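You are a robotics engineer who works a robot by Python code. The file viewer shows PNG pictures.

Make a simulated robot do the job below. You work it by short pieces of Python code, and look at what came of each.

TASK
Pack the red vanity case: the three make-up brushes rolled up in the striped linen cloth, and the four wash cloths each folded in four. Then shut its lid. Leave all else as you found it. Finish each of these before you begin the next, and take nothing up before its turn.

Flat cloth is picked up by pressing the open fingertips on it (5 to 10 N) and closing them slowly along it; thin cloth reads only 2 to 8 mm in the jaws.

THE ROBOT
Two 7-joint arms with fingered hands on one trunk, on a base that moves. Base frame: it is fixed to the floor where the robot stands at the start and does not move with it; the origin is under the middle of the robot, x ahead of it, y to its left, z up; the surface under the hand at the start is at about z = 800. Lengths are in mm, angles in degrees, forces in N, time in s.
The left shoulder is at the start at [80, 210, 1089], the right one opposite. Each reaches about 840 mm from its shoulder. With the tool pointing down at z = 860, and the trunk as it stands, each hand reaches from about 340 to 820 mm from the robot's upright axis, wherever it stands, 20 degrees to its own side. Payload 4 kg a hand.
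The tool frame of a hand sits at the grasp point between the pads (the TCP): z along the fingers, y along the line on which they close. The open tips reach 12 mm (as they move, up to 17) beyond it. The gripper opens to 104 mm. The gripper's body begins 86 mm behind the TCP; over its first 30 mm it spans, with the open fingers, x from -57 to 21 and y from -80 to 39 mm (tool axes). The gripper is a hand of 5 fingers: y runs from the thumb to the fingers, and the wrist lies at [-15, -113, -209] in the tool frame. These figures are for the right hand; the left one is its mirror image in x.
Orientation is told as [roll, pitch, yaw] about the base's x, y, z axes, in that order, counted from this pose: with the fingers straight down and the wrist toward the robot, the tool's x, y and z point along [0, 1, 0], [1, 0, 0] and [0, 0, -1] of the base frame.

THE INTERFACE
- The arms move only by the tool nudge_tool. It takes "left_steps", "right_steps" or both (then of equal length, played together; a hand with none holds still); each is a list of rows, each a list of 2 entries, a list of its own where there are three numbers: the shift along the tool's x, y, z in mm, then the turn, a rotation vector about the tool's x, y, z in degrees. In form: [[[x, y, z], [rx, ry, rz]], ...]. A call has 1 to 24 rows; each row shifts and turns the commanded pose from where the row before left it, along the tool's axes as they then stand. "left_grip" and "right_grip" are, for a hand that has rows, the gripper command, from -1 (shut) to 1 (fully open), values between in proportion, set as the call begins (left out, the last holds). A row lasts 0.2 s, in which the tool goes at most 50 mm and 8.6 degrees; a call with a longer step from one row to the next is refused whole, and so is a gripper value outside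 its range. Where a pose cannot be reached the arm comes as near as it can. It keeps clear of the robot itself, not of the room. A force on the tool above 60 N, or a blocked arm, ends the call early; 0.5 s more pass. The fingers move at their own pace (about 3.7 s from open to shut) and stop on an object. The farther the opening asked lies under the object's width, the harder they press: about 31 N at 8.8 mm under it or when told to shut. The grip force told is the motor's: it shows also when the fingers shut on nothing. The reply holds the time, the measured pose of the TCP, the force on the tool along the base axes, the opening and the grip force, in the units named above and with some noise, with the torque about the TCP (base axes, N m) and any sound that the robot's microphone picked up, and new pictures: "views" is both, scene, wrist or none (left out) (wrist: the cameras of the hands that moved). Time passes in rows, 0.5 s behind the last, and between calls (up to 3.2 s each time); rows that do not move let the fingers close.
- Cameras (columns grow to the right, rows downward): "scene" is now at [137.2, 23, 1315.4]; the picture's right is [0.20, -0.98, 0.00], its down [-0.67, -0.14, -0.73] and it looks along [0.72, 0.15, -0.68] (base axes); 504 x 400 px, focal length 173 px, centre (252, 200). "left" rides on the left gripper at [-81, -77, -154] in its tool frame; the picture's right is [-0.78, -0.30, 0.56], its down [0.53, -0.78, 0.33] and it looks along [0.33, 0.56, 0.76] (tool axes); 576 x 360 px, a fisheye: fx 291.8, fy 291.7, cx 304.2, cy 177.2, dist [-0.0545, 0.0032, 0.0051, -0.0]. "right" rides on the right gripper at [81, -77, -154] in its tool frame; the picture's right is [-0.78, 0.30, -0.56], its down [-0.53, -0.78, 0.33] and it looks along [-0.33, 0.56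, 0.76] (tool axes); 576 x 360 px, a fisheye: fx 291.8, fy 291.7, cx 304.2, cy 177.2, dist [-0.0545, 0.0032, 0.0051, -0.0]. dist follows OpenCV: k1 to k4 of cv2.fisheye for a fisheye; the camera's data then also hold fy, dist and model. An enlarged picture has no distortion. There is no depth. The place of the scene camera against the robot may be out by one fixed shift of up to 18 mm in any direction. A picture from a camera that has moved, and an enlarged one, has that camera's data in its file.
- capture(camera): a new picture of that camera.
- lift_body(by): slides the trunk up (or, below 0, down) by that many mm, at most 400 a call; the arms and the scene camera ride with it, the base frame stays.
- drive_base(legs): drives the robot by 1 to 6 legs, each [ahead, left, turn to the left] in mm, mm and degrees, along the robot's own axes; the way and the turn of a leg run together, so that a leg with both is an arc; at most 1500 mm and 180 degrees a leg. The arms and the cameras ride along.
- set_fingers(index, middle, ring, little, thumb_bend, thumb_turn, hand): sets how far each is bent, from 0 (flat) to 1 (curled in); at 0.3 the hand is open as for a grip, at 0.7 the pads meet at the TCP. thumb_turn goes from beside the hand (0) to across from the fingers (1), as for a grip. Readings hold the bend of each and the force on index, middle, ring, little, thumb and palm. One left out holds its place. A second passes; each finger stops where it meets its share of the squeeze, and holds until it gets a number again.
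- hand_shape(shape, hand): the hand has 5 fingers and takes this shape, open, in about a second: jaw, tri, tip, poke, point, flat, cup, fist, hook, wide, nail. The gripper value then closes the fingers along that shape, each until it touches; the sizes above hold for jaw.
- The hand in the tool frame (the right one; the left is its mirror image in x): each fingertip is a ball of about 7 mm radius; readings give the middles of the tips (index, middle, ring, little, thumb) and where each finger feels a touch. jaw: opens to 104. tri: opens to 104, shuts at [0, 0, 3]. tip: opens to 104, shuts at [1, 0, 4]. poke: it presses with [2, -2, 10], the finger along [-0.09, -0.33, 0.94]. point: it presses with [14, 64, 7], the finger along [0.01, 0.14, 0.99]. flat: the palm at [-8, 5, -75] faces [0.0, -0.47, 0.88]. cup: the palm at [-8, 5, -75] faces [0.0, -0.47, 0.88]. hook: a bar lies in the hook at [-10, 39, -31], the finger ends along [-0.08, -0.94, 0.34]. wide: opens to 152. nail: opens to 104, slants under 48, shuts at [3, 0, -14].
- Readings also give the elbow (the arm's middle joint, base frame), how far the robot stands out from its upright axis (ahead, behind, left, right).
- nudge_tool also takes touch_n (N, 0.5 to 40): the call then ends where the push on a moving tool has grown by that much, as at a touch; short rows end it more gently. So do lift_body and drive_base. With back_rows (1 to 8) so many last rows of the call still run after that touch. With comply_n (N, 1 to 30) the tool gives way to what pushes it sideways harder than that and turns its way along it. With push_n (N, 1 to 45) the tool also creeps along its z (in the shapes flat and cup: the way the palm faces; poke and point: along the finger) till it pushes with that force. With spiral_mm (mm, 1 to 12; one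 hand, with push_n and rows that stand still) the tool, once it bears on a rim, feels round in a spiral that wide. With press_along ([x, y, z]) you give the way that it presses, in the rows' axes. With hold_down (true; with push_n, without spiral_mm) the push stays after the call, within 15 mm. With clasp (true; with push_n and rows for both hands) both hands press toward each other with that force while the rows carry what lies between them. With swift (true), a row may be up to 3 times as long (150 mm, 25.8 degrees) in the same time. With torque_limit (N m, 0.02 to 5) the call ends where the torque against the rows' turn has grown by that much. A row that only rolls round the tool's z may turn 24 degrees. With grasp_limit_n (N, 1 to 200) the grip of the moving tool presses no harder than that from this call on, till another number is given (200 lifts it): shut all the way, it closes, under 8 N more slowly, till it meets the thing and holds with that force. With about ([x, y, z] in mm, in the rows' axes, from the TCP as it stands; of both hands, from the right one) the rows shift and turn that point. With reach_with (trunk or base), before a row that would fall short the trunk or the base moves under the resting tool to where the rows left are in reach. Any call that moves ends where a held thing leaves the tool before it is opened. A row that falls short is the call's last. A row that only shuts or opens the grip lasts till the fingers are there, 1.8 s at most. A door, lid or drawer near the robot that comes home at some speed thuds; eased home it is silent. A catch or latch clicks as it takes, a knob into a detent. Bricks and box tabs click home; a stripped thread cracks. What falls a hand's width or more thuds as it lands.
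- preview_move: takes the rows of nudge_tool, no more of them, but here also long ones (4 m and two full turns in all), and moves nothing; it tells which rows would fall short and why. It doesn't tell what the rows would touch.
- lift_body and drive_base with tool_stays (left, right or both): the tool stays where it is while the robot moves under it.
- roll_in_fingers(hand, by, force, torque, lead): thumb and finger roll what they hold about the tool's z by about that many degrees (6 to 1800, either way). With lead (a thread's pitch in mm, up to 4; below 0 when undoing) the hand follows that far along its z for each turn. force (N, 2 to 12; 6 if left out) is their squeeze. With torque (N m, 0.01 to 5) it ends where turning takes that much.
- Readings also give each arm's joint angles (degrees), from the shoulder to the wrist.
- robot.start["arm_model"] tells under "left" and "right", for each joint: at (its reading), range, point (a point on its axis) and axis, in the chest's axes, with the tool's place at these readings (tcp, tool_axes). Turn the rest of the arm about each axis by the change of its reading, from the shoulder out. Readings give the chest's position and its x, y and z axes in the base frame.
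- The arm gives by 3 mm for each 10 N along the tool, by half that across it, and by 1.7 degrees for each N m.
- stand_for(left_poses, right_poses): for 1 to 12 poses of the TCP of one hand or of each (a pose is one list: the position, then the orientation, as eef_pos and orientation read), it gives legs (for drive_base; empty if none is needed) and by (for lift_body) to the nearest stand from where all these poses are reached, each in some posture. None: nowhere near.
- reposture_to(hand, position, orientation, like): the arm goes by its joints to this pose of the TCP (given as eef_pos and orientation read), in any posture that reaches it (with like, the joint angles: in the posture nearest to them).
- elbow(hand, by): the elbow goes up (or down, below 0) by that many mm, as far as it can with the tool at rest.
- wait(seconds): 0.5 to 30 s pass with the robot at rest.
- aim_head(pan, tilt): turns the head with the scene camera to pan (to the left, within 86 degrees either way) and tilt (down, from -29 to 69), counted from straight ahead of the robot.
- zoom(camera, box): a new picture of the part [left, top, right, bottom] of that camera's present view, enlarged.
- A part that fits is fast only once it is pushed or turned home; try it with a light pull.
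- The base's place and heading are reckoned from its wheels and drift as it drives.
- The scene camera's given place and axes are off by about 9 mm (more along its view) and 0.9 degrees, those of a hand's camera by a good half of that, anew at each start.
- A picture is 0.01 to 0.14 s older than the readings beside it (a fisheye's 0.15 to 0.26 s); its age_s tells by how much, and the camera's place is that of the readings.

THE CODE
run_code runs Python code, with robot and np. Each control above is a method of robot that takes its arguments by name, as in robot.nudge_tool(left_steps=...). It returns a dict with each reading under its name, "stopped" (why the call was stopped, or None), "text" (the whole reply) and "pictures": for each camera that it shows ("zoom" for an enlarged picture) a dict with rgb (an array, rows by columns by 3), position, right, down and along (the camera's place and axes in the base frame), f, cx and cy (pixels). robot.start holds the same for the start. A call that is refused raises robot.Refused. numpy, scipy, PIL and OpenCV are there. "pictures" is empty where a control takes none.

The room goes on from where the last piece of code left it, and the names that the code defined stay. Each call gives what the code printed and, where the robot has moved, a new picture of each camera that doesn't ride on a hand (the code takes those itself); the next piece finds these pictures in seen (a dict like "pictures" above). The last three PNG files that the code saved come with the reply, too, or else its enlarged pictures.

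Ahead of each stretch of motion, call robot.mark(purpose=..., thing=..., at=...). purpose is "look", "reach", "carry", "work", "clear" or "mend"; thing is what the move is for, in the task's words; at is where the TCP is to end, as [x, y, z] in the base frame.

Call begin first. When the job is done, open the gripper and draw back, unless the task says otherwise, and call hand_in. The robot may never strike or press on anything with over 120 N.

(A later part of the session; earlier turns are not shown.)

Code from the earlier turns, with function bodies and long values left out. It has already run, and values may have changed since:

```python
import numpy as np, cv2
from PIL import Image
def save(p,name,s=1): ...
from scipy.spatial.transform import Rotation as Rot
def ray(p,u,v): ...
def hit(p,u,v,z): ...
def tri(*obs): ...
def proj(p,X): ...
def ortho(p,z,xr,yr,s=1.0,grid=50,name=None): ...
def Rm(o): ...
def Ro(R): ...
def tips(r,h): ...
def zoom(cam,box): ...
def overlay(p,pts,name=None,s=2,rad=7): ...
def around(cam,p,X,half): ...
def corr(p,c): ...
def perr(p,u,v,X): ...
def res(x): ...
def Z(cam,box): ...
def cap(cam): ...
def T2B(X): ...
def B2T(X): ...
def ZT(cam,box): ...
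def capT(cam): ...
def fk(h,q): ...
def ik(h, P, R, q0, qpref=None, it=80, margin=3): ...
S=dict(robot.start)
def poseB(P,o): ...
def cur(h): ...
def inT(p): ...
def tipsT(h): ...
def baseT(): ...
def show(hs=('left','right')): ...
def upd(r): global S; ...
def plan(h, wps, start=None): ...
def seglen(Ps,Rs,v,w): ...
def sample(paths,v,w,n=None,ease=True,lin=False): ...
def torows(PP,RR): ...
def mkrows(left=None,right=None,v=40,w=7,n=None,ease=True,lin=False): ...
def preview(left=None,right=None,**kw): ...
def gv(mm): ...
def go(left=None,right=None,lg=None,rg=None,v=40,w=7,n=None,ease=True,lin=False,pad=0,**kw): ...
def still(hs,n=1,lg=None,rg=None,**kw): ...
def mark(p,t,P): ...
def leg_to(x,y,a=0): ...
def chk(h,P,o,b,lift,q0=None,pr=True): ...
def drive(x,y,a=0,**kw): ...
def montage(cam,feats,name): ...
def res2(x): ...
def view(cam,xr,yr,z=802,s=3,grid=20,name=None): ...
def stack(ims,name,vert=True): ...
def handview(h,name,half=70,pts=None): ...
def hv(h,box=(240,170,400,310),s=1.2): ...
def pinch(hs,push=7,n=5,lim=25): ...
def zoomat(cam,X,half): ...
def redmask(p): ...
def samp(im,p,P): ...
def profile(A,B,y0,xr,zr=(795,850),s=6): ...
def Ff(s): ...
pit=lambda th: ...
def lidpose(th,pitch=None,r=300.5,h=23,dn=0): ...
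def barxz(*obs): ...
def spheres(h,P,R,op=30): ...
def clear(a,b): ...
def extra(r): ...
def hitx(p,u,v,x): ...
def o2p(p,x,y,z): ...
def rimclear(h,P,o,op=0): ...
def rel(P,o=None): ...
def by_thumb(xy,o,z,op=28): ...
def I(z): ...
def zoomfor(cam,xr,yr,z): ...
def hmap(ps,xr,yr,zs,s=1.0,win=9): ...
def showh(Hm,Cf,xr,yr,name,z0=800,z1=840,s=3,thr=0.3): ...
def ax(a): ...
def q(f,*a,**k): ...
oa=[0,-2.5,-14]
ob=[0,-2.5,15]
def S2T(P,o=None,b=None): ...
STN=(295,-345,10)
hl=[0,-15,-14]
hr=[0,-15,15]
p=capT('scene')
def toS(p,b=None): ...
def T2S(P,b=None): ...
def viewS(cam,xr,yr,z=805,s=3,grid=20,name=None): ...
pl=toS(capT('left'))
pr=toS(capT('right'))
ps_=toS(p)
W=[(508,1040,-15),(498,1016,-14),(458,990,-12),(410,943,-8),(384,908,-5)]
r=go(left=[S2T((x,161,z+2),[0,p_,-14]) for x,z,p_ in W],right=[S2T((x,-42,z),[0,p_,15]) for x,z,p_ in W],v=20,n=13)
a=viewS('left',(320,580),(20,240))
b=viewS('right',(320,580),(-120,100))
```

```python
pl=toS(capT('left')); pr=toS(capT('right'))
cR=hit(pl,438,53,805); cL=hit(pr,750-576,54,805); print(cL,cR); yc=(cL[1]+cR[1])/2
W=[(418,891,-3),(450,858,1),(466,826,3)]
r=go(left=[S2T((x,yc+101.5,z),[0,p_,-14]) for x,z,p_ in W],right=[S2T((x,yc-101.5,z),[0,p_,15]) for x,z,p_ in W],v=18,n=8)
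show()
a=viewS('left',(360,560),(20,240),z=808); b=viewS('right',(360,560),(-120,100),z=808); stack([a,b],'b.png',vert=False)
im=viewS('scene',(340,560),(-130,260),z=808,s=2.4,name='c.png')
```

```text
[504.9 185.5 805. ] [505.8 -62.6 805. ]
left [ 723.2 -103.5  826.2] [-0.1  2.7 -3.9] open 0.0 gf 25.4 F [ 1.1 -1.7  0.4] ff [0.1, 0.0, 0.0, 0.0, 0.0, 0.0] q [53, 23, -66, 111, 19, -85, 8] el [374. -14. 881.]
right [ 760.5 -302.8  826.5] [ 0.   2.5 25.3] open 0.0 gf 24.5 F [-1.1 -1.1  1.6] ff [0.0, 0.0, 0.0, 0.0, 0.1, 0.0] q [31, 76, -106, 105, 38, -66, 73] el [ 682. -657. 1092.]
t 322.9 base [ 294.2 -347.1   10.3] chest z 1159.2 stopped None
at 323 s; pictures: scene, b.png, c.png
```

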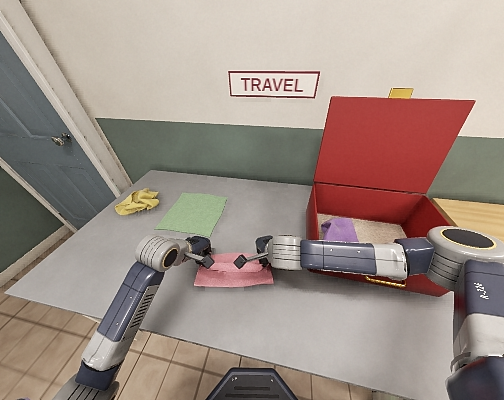

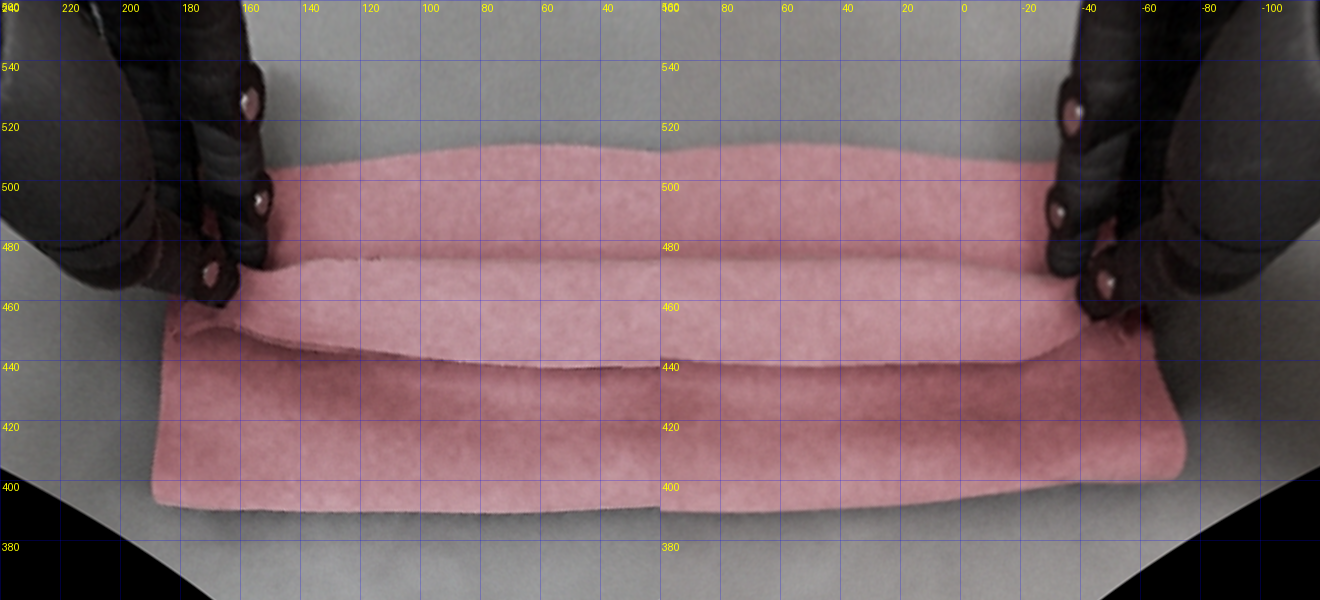

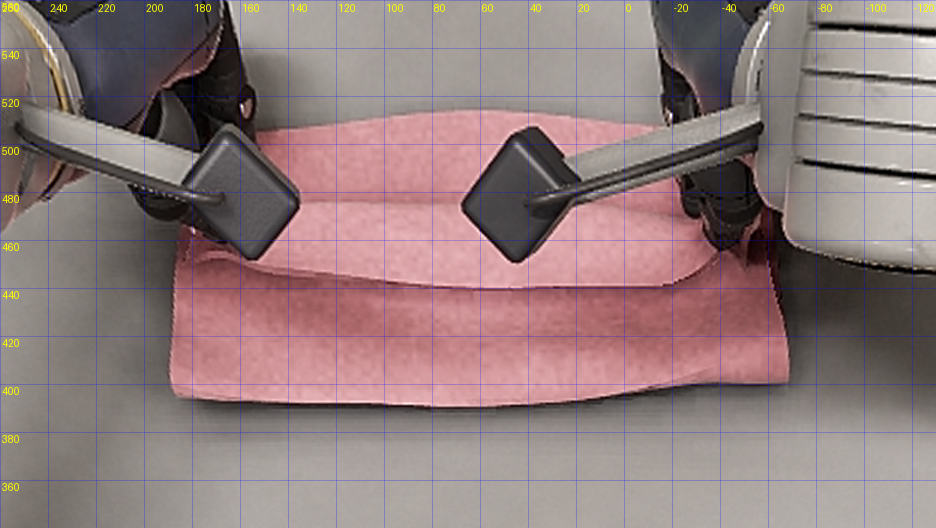

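```python
mark('clear','pink wash cloth',S2T((460,-30,885)))
yl,yr_=yc+101.5,yc-101.5
r=go(left=[S2T((465,yl,829),[0,3,-14]),S2T((464,yl+3,852),[0,2,-14]),S2T((452,yl+40,895),[0,-2,-15])],right=[S2T((465,yr_,829),[0,3,15]),S2T((464,yr_,852),[0,2,15]),S2T((460,yr_+10,888),[0,0,30])],lg=32,rg=104,v=12,n=9)
show()
im=viewS('scene',(340,560),(-130,260),z=810,s=2.4,name='c.png')
a=viewS('left',(360,560),(20,240),z=810); b=viewS('right',(360,560),(-120,100),z=810); stack([a,b],'b.png',vert=False)
```

```text
left [703.2 -66.3 895.1] [ 0.2 -1.6 -4.7] open 33.4 gf 0.0 F [ 2.4 -2.4  0.7] ff [0.0, 0.0, 0.0, 0.0, 0.0, 0.0] q [58, 29, -60, 120, 29, -92, 5] el [375.  12. 893.]
right [ 752.6 -293.9  888. ] [ 0.   0.3 40.5] open 98.4 gf 0.0 F [ 1.2 -0.6 -0.9] ff [0.0, 0.1, 0.0, 0.0, 0.0, 0.0] q [35, 84, -100, 110, 51, -60, 56] el [ 679. -677. 1131.]
t 325.1 base [ 294.2 -347.1   10.3] chest z 1159.4 stopped None
at 325 s; pictures: scene, c.png, b.png
```

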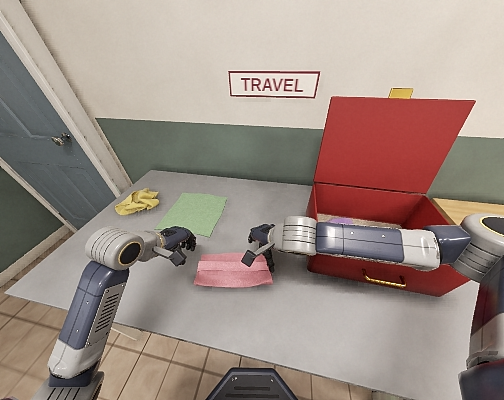

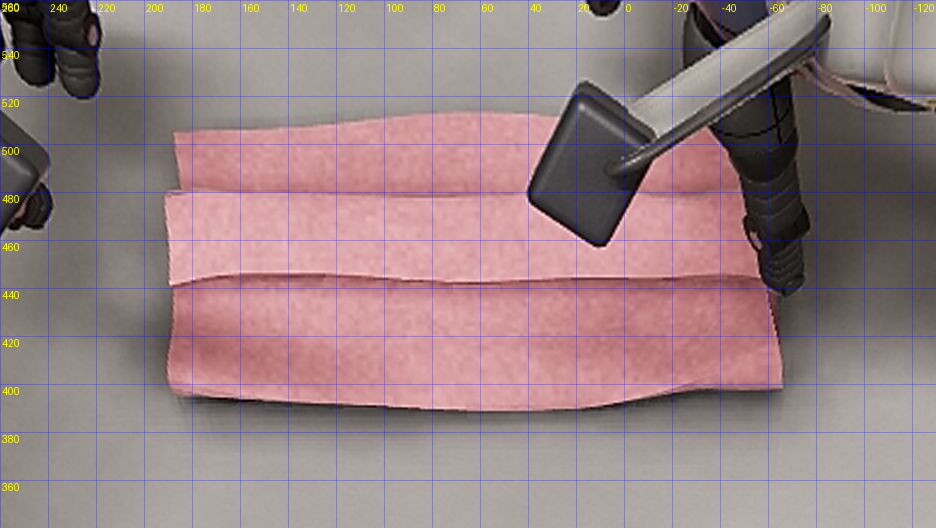

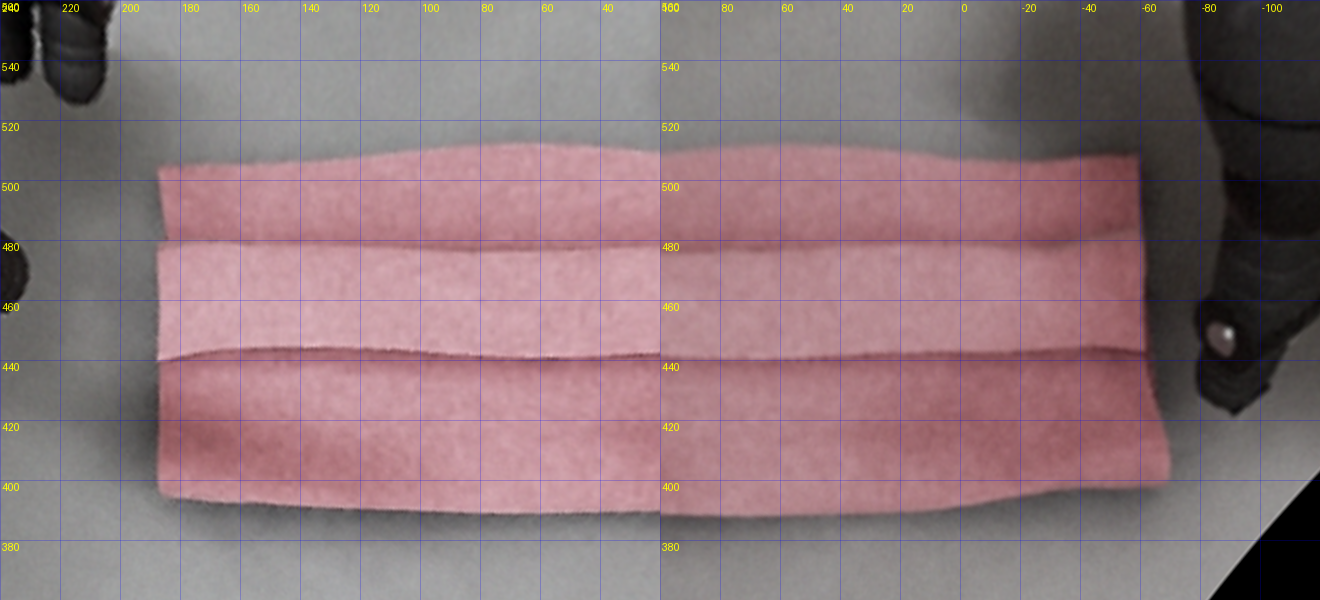

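```python
def zoomforS(cam,xr,yr,z):
    p=toS(capT(cam)); C=np.array([[x,y,zz] for x in np.linspace(*xr,3) for y in np.linspace(*yr,3) for zz in z],float); uv=proj(p,C); H,W=p['rgb'].shape[:2]
    lo=np.clip(uv.min(0)-3,0,[W,H]); hi=np.clip(uv.max(0)+3,0,[W,H])
    if (hi-lo).min()>8 and (cam=='scene' or (hi-lo).max()<260): return toS(ZT(cam,[*lo,*hi]))
    return p
xr,yr=(380,520),(-20,140)
ps=[zoomforS('left',xr,yr,(800,835)),zoomforS('right',xr,yr,(800,835)),zoomforS('scene',xr,yr,(800,835))]
Hm,Cf=hmap(ps,xr,yr,np.arange(800,840,1.0),win=7)
_=showh(Hm,Cf,xr,yr,'c.png',z0=800,z1=835,s=4,thr=0.2)
for y in (120,90,60,30,0):
    print(y,[(x,int(Hm[xr[1]-x,yr[1]-y])) for x in range(395,510,7) if Cf[xr[1]-x,yr[1]-y]>0.2])
e=zoomat('left',S2T((450,-55,815)),45); f=zoomat('right',S2T((450,180,815)),45); stack([I(e),I(f)],'a.png',vert=False)
```

```text
120 [(395, 816), (402, 839), (409, 809), (416, 809), (423, 810), (430, 837), (437, 826), (444, 814), (458, 839), (465, 837), (472, 823), (479, 809), (486, 803), (493, 803), (500, 816), (507, 809)]
90 [(395, 812), (402, 812), (409, 810), (416, 809), (423, 809), (430, 832), (437, 824), (444, 813), (451, 833), (458, 821), (465, 834), (472, 821), (479, 808), (486, 801), (493, 803), (500, 804), (507, 813)]
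60 [(395, 808), (402, 810), (409, 813), (416, 812), (423, 809), (430, 830), (437, 822), (444, 814), (451, 818), (458, 839), (465, 834), (472, 820), (479, 809), (486, 800), (493, 804), (500, 804), (507, 815)]
30 [(395, 809), (402, 833), (409, 823), (416, 811), (423, 808), (430, 833), (437, 822), (444, 814), (465, 837), (472, 824), (479, 812), (493, 805), (500, 820), (507, 812)]
0 [(395, 814), (409, 810), (416, 812), (423, 809), (430, 836), (437, 823), (444, 815), (451, 805), (458, 819), (465, 837), (472, 822), (486, 838), (493, 827), (500, 818), (507, 807)]
at 325 s; pictures: c.png, a.png
```

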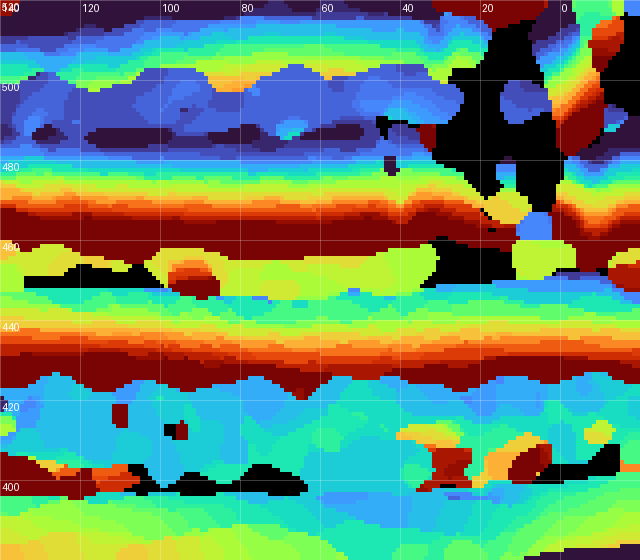

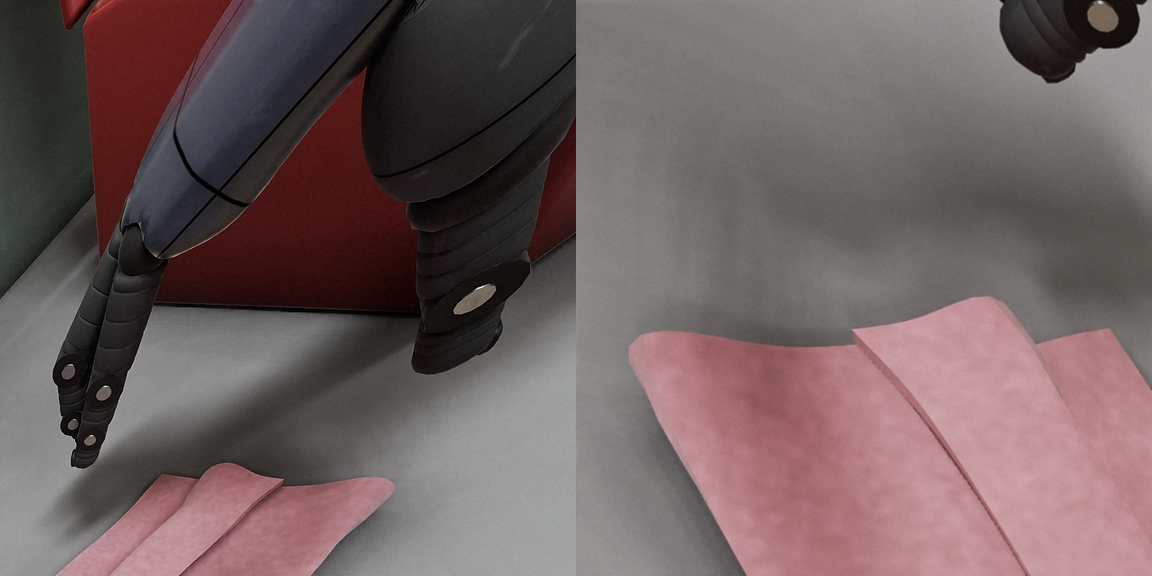

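```python
oh=[0,-12,35]
def thumbpose(T,o,op): return np.array(T,float)-Rm(o)@np.array([0,-(op/2+7.5),2.3])
def TS(x,y,z,o,op=104):
    Q,oo=S2T((x,y,z),o); return thumbpose(Q,oo,op),oo
mark('mend','pink wash cloth',TS(470,62,821,oh)[0])
Lrest=S2T((410,310,930),[0,-8,-20])
r=go(left=[Lrest],right=[TS(412,50,850,oh),TS(420,62,824,oh)],v=22,n=7)
print(T2S(tipsT('right')[4]).round(1))
dz=T2S(tipsT('right')[4])[2]-824
r=go(right=[TS(426,62,819.5-dz,oh),TS(445,62,819.5-dz,oh),TS(468,62,821-dz,oh)],v=8,n=8)
show(['right']); print(T2S(tipsT('right')[4]).round(1))
im=viewS('scene',(340,560),(-130,260),z=810,s=2.4,name='c.png')
e=zoomat('left',S2T((450,60,815)),80); f=zoomat('right',S2T((450,60,815)),110); stack([I(e),I(f)],'a.png',vert=False)
```

```text
[419.4  61.7 824.4]
right [ 783.9 -161.2  835.6] [ -0.1 -11.9  45.1] open 98.4 gf 0.1 F [-0.7 -1.1  1.4] ff [0.1, 0.0, 0.1, 0.1, 0.1, 0.0] q [14, 73, -103, 90, 28, -48, 67] el [ 701. -575. 1077.]
t 329.0 base [ 294.2 -347.1   10.3] chest z 1158.8 stopped None
[467.3  61.7 822.4]
at 329 s; pictures: scene, c.png, a.png
```

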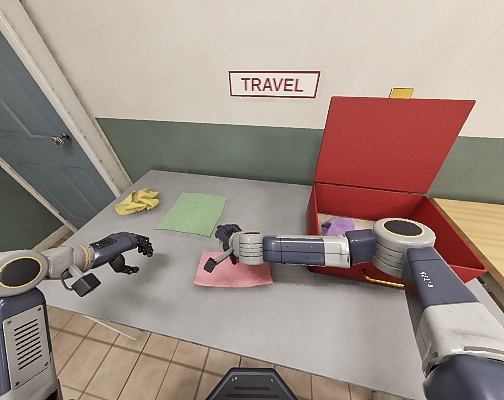

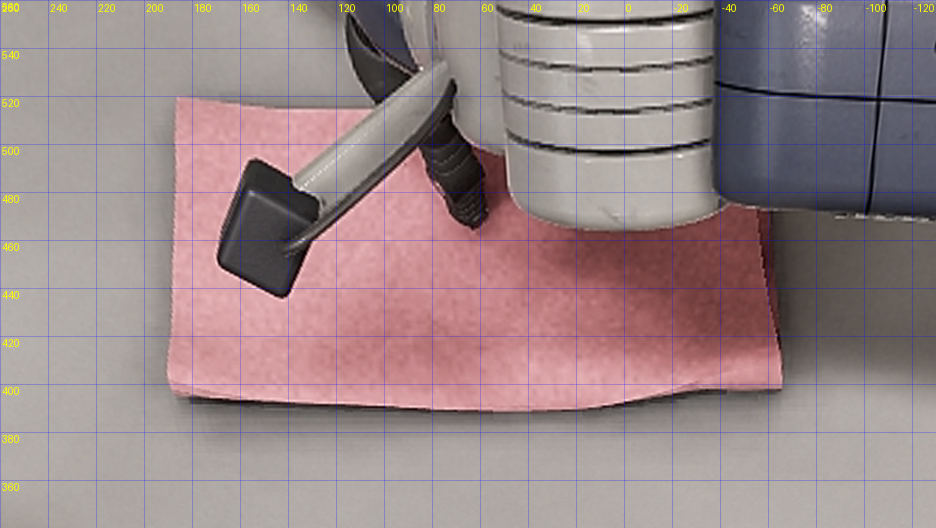

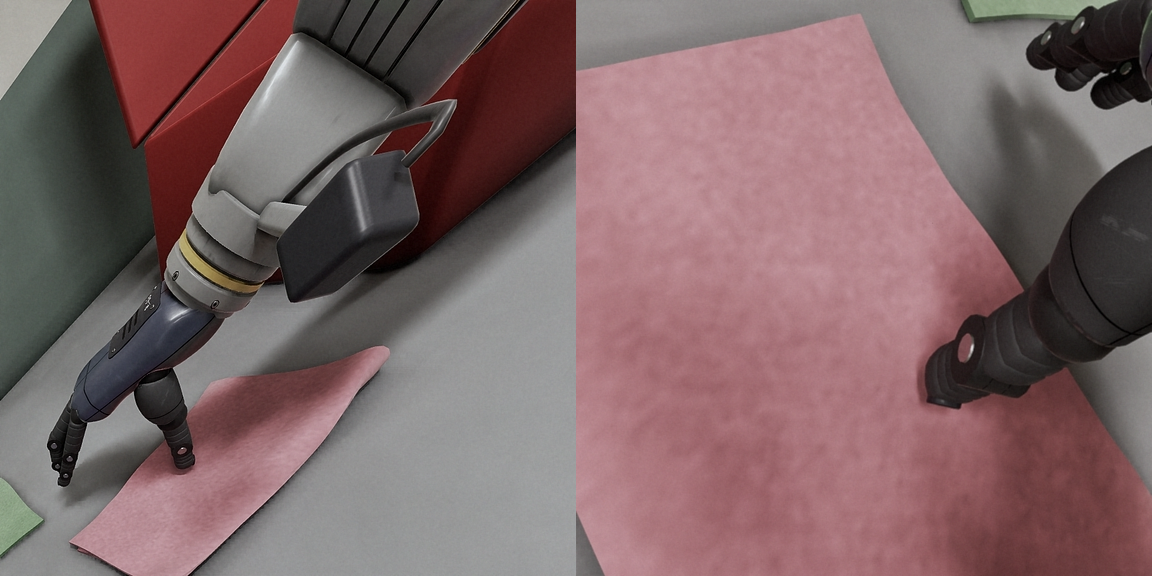

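```python
PC,oc=S2T((455,63,826),[0,-1,90])
mark('reach','pink wash cloth',PC)
r=go(right=[S2T((490,88,858),[0,-7,50]),S2T((462,68,852),[0,-2,80]),(PC,oc)],v=20,w=7,n=11)
show(['right']); print(np.array([T2S(t) for t in tipsT('right')]).round(1))
im=viewS('scene',(340,560),(-130,260),z=810,s=2.4,name='c.png')
a=viewS('right',(360,560),(-90,220),z=810,s=3,name='b.png')
```

```text
right [ 731.7 -203.5  826.3] [  0.2  -1.2 100.4] open 98.4 gf 0.0 F [-0.4  1.   0.7] ff [0.1, 0.0, 0.0, 0.0, 0.0, 0.1] q [19, 80, -104, 80, 107, -42, -40] el [ 705. -600. 1112.]
t 332.8 base [ 294.2 -347.1   10.3] chest z 1159.6 stopped None
[[450.3 122.1 824.9]
 [468.  122.1 823.4]
 [483.6 121.6 826.9]
 [499.3 119.6 847.8]
 [456.6   3.1 824.1]]
at 333 s; pictures: scene, c.png, b.png
```

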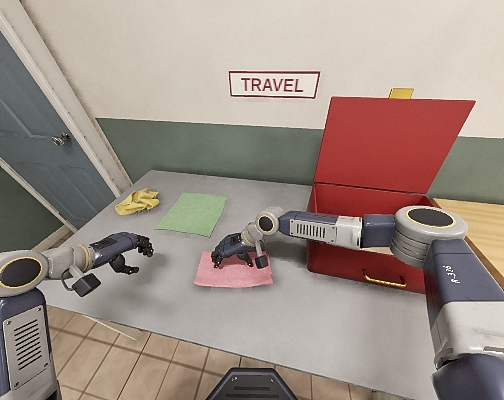

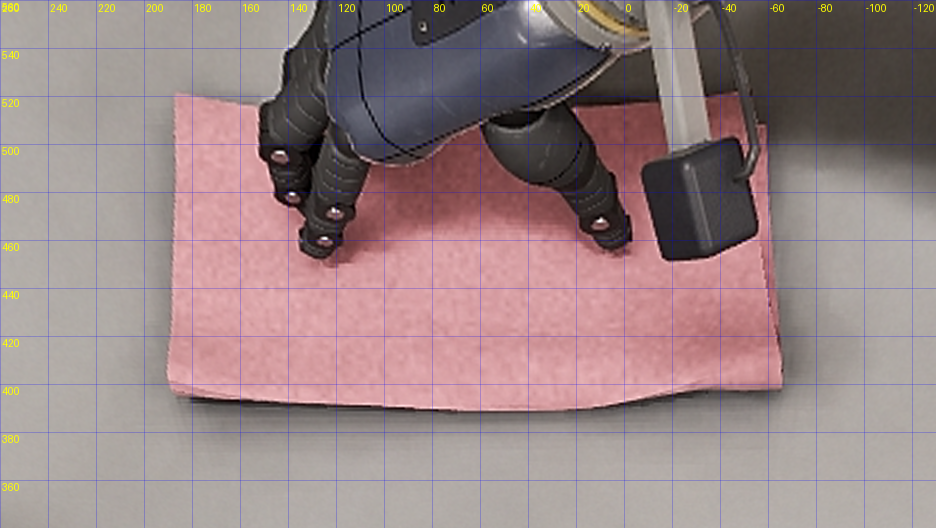

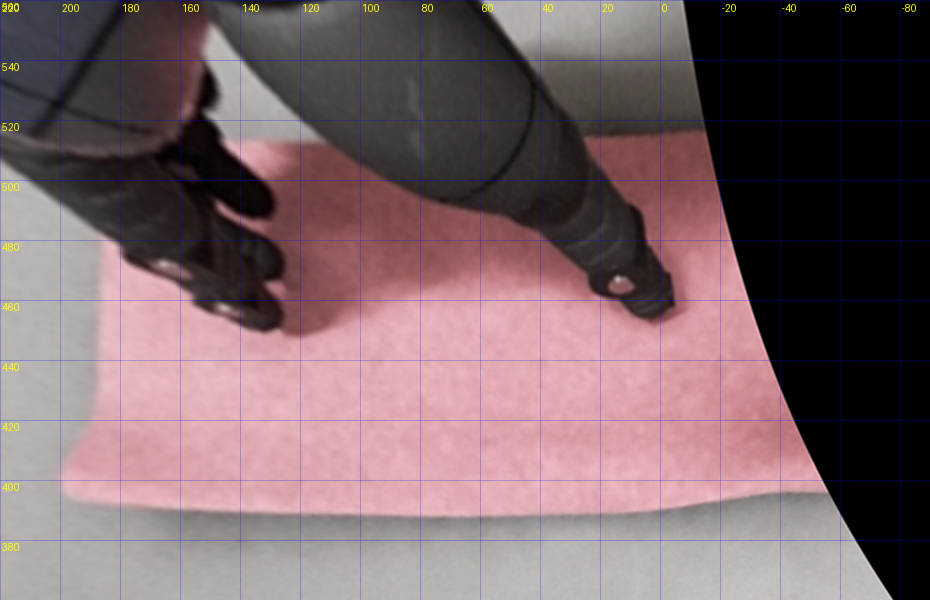

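```python
mark('work','pink wash cloth',PC+[0,0,-6])
still(['right'],n=3,push_n=7)
r=still(['right'],n=10,rg=40,push_n=7,grasp_limit_n=25); show(['right']); print(np.array([T2S(t) for t in tipsT('right')]).round(1))
p=zoomat('scene',PC,42); e=zoomat('left',PC,60); f=zoomat('right',PC,130)
I(p).resize((1008,800),Image.LANCZOS).save('c.png'); stack([I(e),I(f)],'a.png',vert=False)
```

```text
right [ 732.2 -202.3  817.1] [  0.   -1.4 100.4] open 26.9 gf 0.5 F [1.  0.1 7.1] ff [0.0, 0.0, 0.0, 0.1, 0.0, 0.0] q [19, 78, -104, 79, 106, -42, -41] el [ 704. -599. 1104.]
t 337.4 base [ 294.2 -347.1   10.3] chest z 1159.6 stopped None
[[450.8  81.4 814.7]
 [467.8  82.7 813.4]
 [484.3  79.3 818.1]
 [500.6  79.7 829.8]
 [456.8  44.4 814.4]]
at 338 s; pictures: scene, c.png, a.png
```

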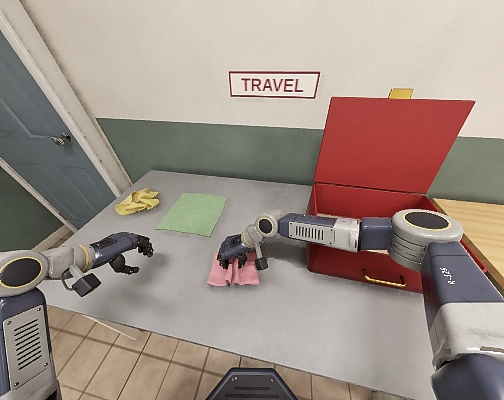

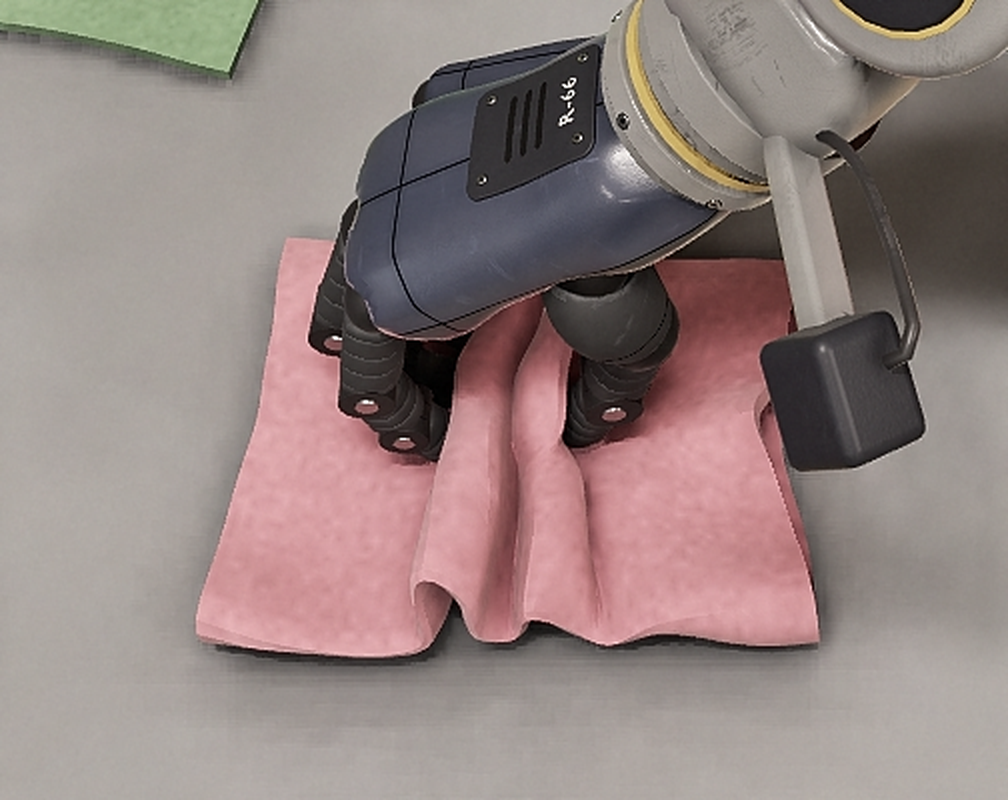

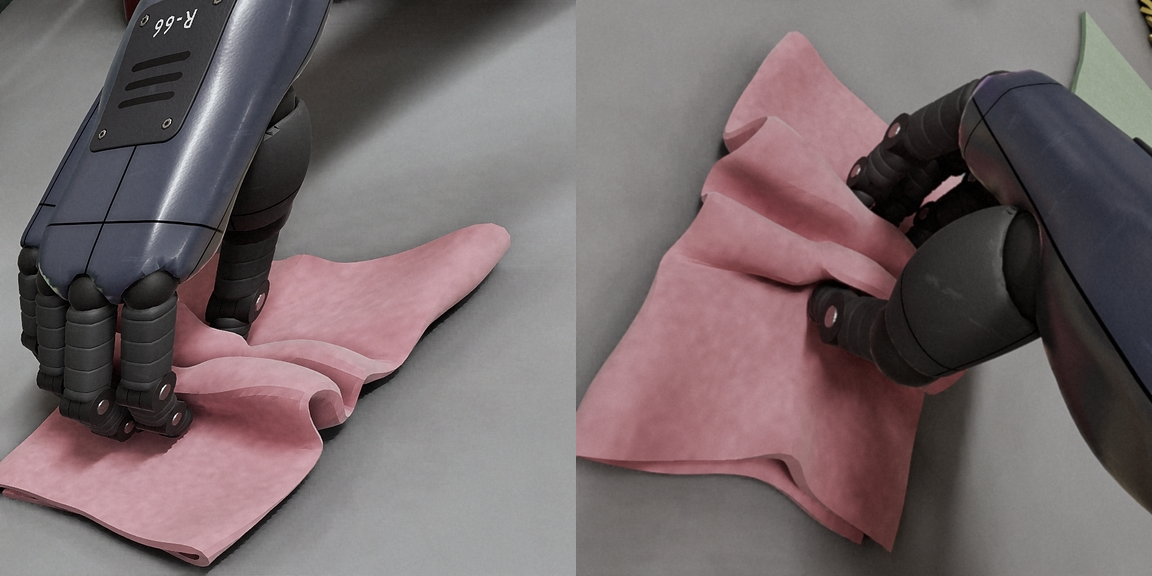

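```python
mark('mend','pink wash cloth',PC)
r=still(['right'],n=11,rg=104,push_n=6); show(['right'])
r=go(right=[(PC+[0,0,8],oc)],n=3)
show(['right'])
im=viewS('scene',(340,560),(-130,260),z=810,s=2.4,name='c.png')
e=zoomat('left',PC,70); f=zoomat('right',PC,130); stack([I(e),I(f)],'a.png',vert=False)
```

```text
right [ 732.4 -203.5  816.3] [  0.1  -1.3 100.4] open 91.8 gf 0.1 F [-0.9 -0.8  5.4] ff [0.0, 0.1, 0.0, 0.0, 0.1, 0.1] q [19, 78, -104, 79, 106, -42, -41] el [ 704. -599. 1104.]
t 345.3 base [ 294.2 -347.1   10.3] chest z 1159.6 stopped None
right [ 729.8 -203.7  832.3] [ -0.2  -0.8 100.4] open 98.0 gf 0.0 F [ 0.8 -1.1  0.4] ff [0.0, 0.0, 0.0, 0.0, 0.0, 0.0] q [19, 81, -104, 81, 106, -42, -39] el [ 705. -601. 1115.]
t 346.6 base [ 294.2 -347.1   10.3] chest z 1159.6 stopped None
at 348 s; pictures: scene, c.png, a.png
```

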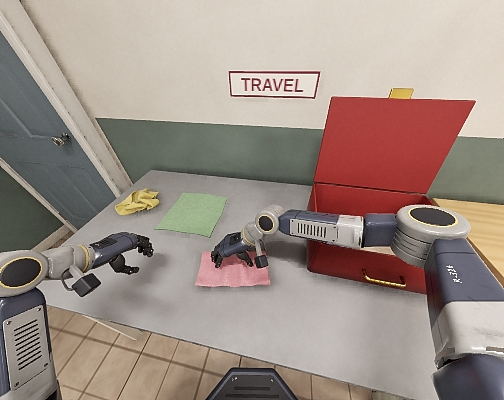

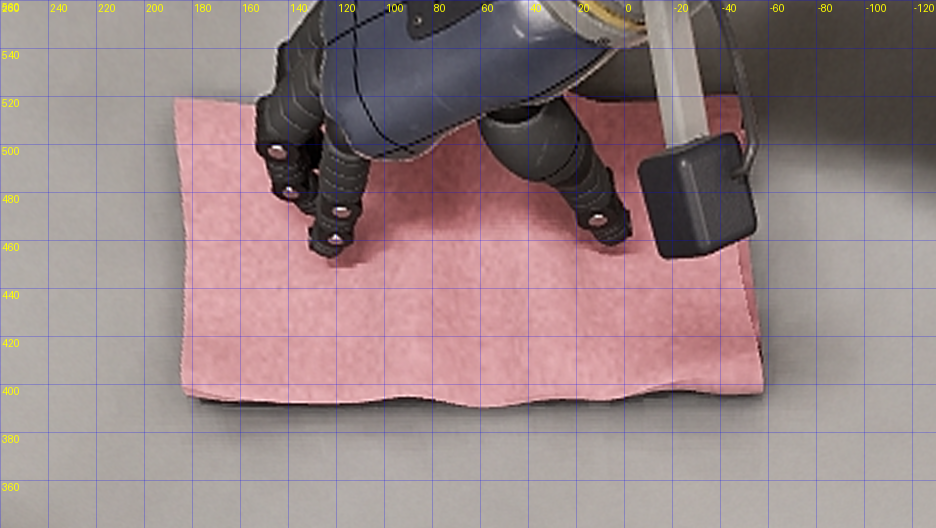

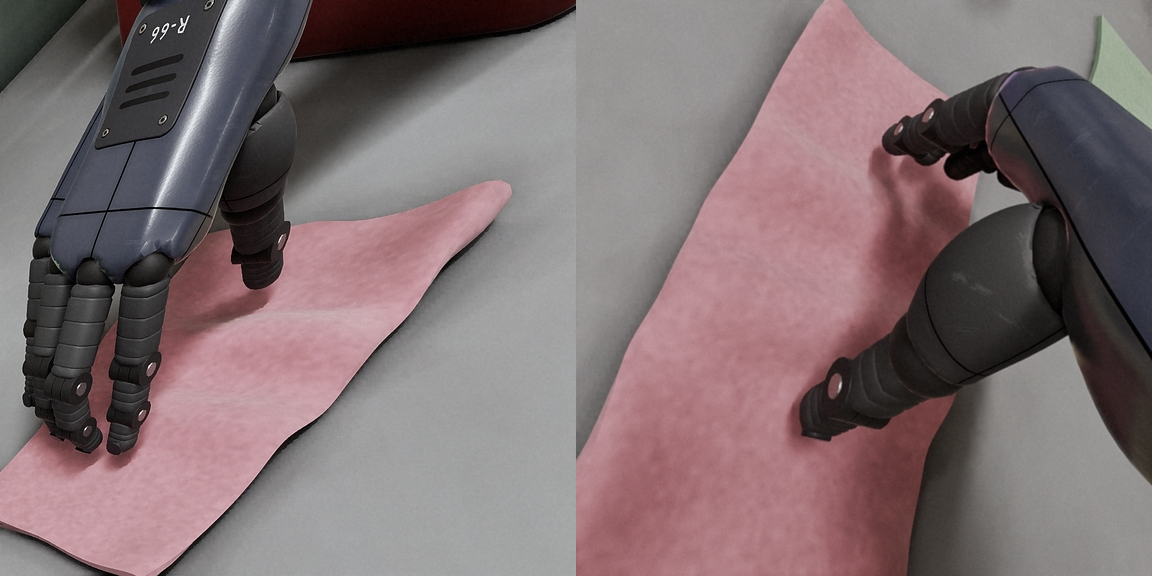

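```python
PC,oc=S2T((452,64.5,823),[0,-1.5,90])
mark('work','pink wash cloth',PC)
r=go(right=[(PC+[0,0,7],oc)],rg=47,n=8)
r=go(right=[(PC,oc)],n=2)
print(np.array([T2S(t) for t in tipsT('right')]).round(1))
still(['right'],n=2,push_n=7)
r=still(['right'],n=8,rg=0,push_n=7,grasp_limit_n=25); show(['right']); print(np.array([T2S(t) for t in tipsT('right')]).round(1))
p=zoomat('scene',PC,42); e=zoomat('left',PC,60); f=zoomat('right',PC,130)
I(p).resize((1008,800),Image.LANCZOS).save('c.png'); stack([I(e),I(f)],'a.png',vert=False)
```

```text
[[446.1  95.  819.2]
 [463.1  95.4 819.5]
 [479.2  96.  823.6]
 [495.4  98.3 835.9]
 [452.2  34.6 819.3]]
right [ 727.5 -201.4  819. ] [ -0.1  -1.4 100.3] open 0.0 gf 25.4 F [-1.7  0.3  7.5] ff [0.1, 0.0, 0.0, 0.0, 0.0, 0.0] q [19, 78, -104, 80, 104, -42, -39] el [ 703. -600. 1103.]
t 355.8 base [ 294.2 -347.1   10.3] chest z 1159.6 stopped None
[[445.8  69.2 815.5]
 [464.3  70.6 813.8]
 [479.3  66.3 817.9]
 [494.4  67.6 830.9]
 [451.4  50.2 816. ]]
at 356 s; pictures: scene, c.png, a.png
```

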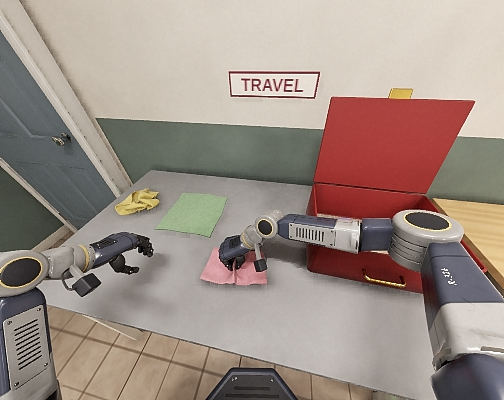

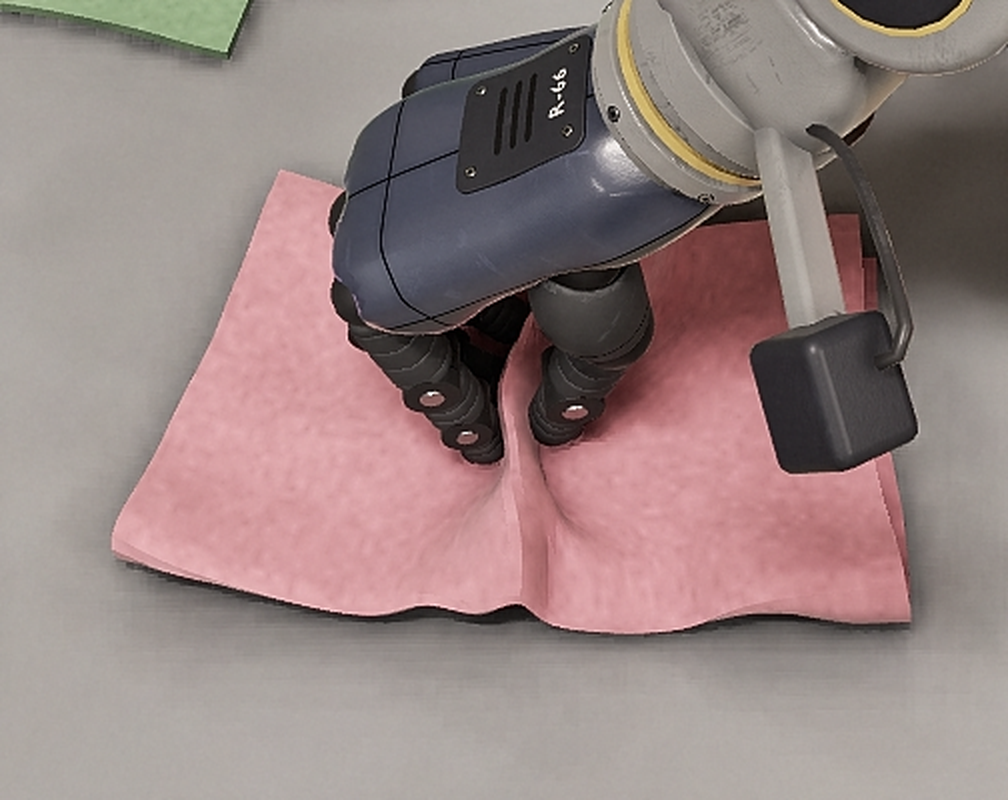

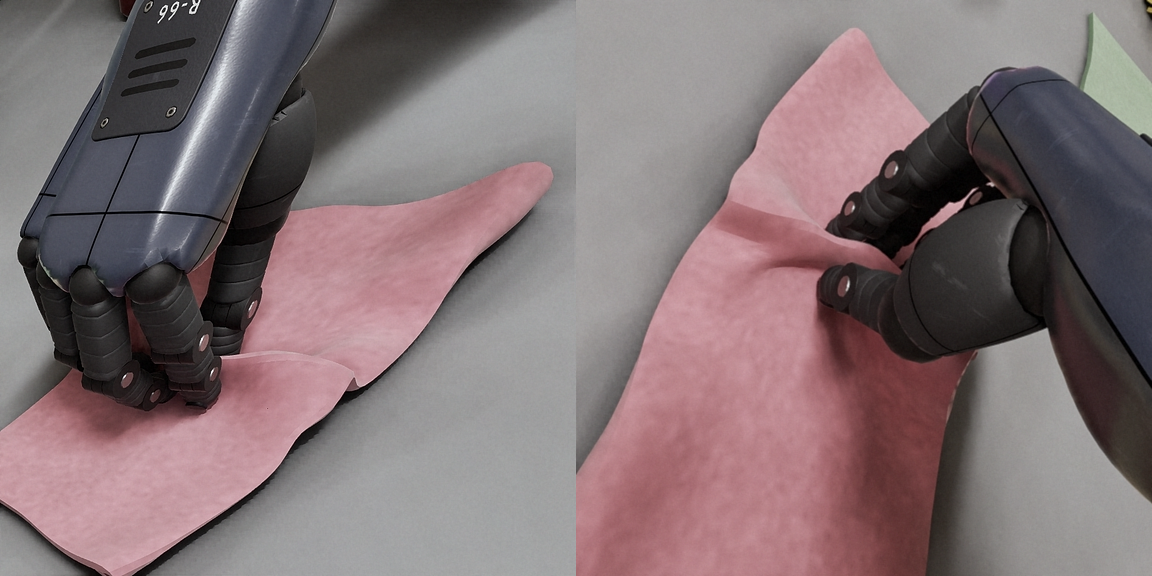

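```python
def gap(h='right'):
    t=tipsT(h); return [round(float(np.linalg.norm(t[i]-t[4])),1) for i in (0,1)]
print(gap())
mark('carry','pink wash cloth',(950,-735,845))
P0,_=cur('right')
r=go(right=[(P0+[0,0,40],oc),(P0+[4,-6,145],oc)],v=22,n=7,grasp_limit_n=18)
show(['right']); print(gap())
PH=cur('right')[0]
p=zoomat('scene',PH-[0,0,40],42); e=zoomat('left',PH-[0,0,40],70); f=zoomat('right',PH-[0,0,30],130)
I(p).resize((1008,800),Image.LANCZOS).save('c.png'); stack([I(e),I(f)],'a.png',vert=False)
```

```text
[19.8, 24.3]
right [ 731.8 -208.5  959.7] [  0.1  -1.2 100.3] open 0.0 gf 18.1 F [-0.6 -0.9 -0.5] ff [0.0, 0.0, 0.0, 0.1, 0.0, 0.0] q [22, 94, -92, 86, 114, -54, -33] el [ 704. -616. 1179.]
t 358.3 base [ 294.2 -347.1   10.3] chest z 1157.9 stopped None
[19.2, 21.9]
at 359 s; pictures: scene, c.png, a.png
```

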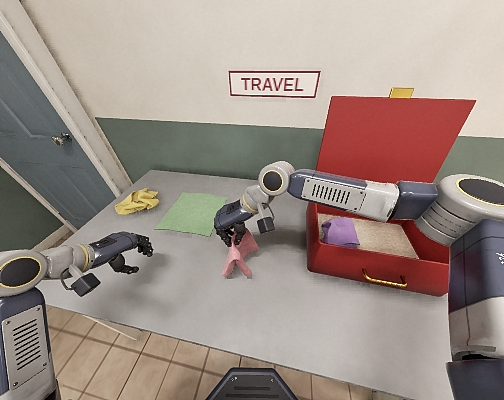

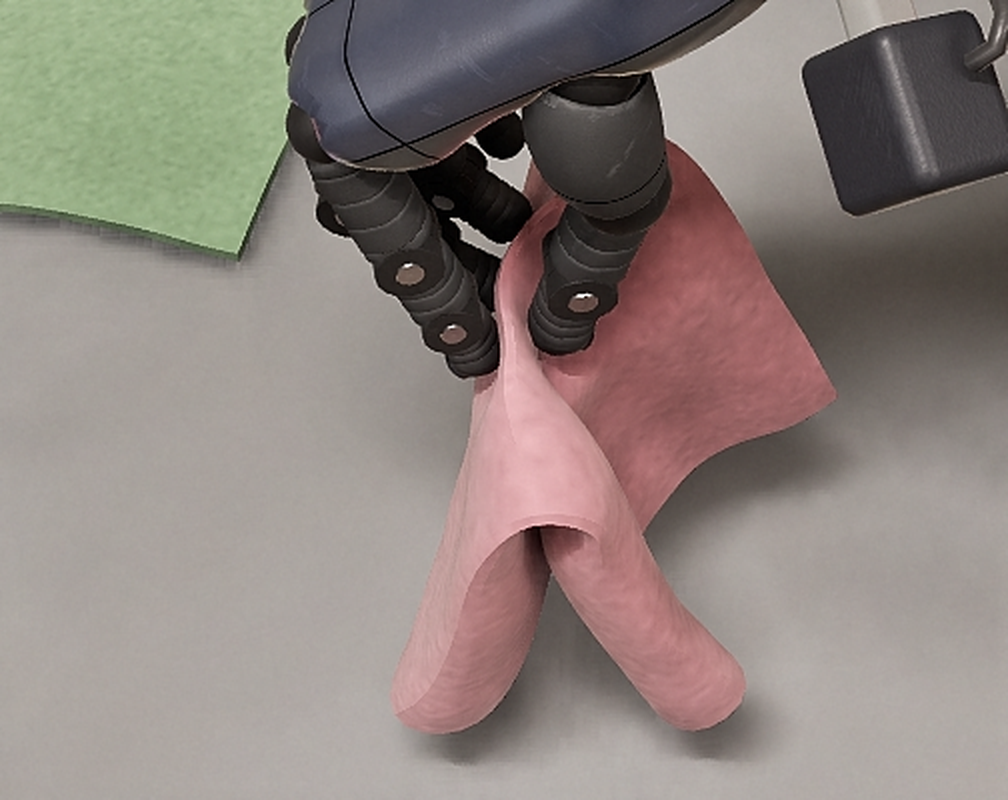

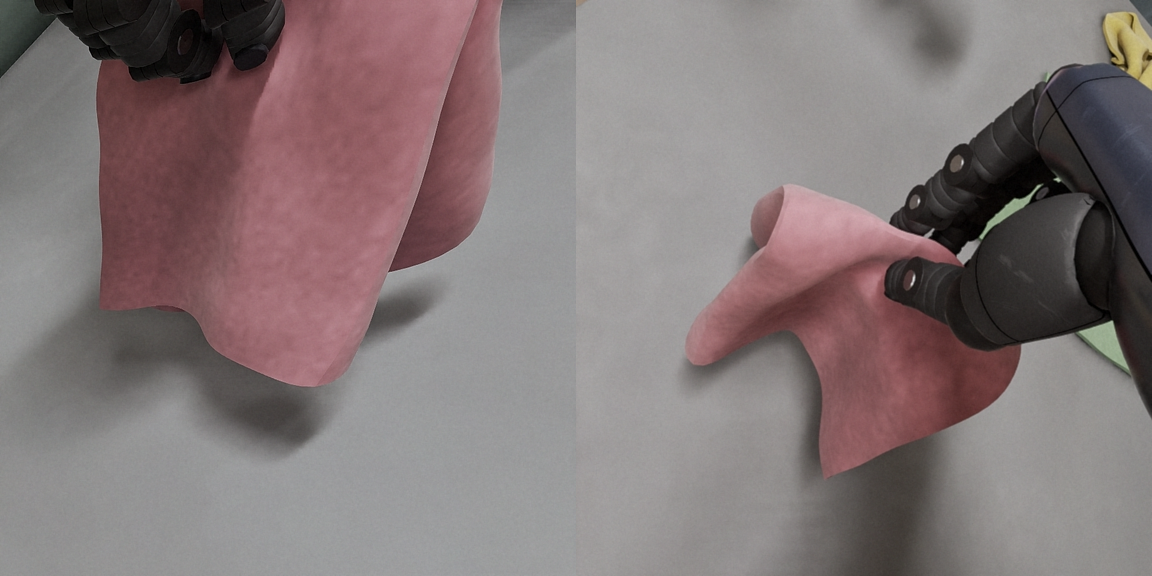

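```python
YS=-738
path=[((752,-250,1060),[0,0,85]),((800,-370,1108),[0,0,60]),((860,-560,1112),[0,0,25]),((888,-700,1085),[0,6,3]),((900,YS,1010),[0,18,0]),((905,YS,952),[0,28,0])]
lay=[((922,YS,926),[0,28,0]),((950,YS,901),[0,28,0]),((965,YS,873),[0,28,0]),((966,YS,852),[0,27,0])]
print(q(preview,right=path+lay)[:200]); print([rimclear('right',np.array(P,float),o,10) for P,o in lay[-2:]])
r=go(right=path,v=45,w=8)
show(['right']); print(gap())
p=zoomat('scene',(900,YS,900),40); f=zoomat('right',(890,YS,890),130)
stack([I(p).resize((726,576),Image.LANCZOS),I(f)],'a.png',vert=False)
```

```text
every row is in reach
right fingertips at the last pose, as now bent (base frame): [[1105.0, -493.0, 844.0], [1109.0, -512.0, 843.0], [1112.0, -528.0, 848.0], [1123.0, -542.0, 859.0], [1091.0, -504.0,
[{'front': 163, 'back': 19, 'left': 187, 'right': 48}, {'front': 162, 'back': 19, 'left': 180, 'right': 48}]
right [ 905.6 -737.6  949.3] [ 0.3 28.1  0.3] open 0.0 gf 18.0 F [ 1.1 -2.3  0.5] ff [0.0, 0.1, 0.1, 0.0, 0.0, 0.0] q [58, 89, -81, 47, 84, -87, -1] el [ 604. -769. 1154.]
t 365.9 base [ 294.2 -347.1   10.3] chest z 1161.0 stopped None
[19.4, 20.6]
at 366 s; pictures: scene, a.png
```

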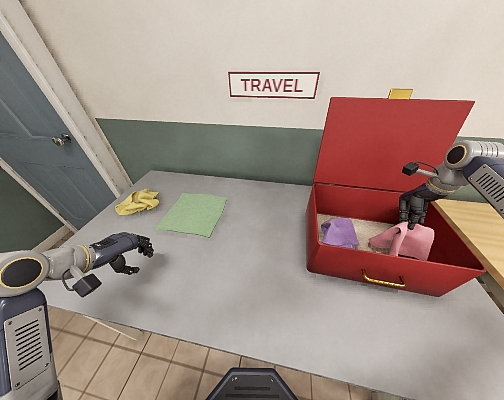

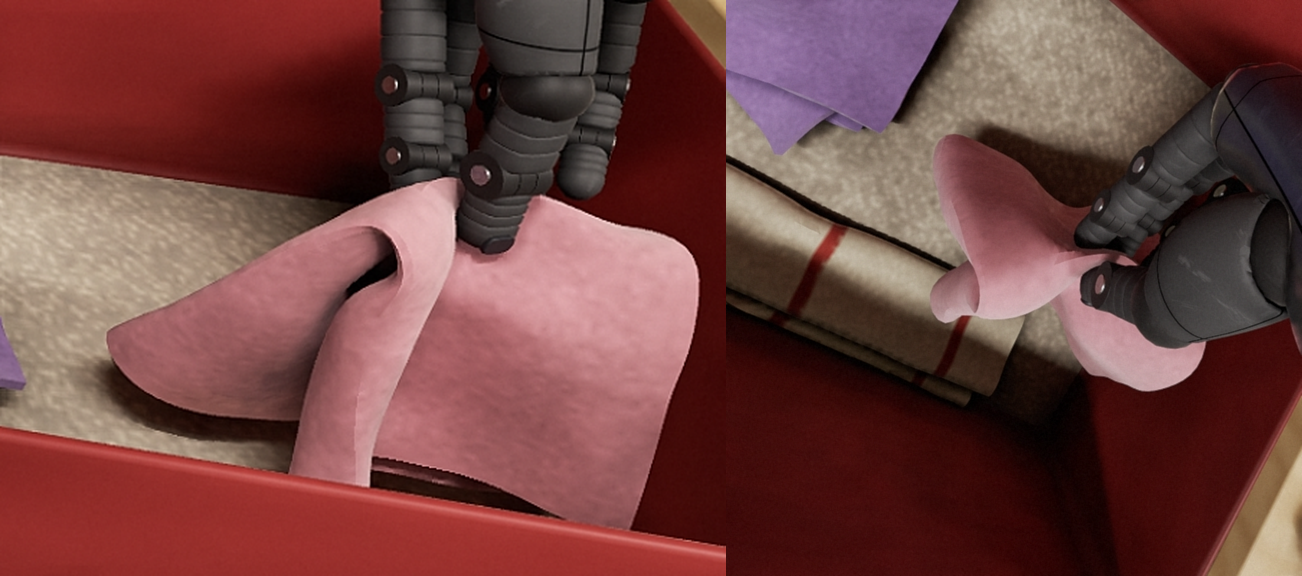

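```python
sc=726/p['rgb'].shape[1]
print('far tube end',tri((p,110/sc,336/sc),(f,945-726,137)))
print('closed corner',tri((p,385/sc,232/sc),(f,975-726,300)))
print('spine right',tri((p,690/sc,250/sc),(f,1200-726,350)))
stack([Image.fromarray(capT('right')['rgb']).resize((1152,720),Image.LANCZOS)],'a.png')
```

```text
far tube end (array([ 906.2, -669.5,  848.4]), [0.6, 0.6])
closed corner (array([ 867.8, -698.7,  965.5]), [0.9, 0.9])
spine right (array([ 886.9, -802.3,  954.9]), [1.2, 1.2])
at 366 s; pictures: a.png
```

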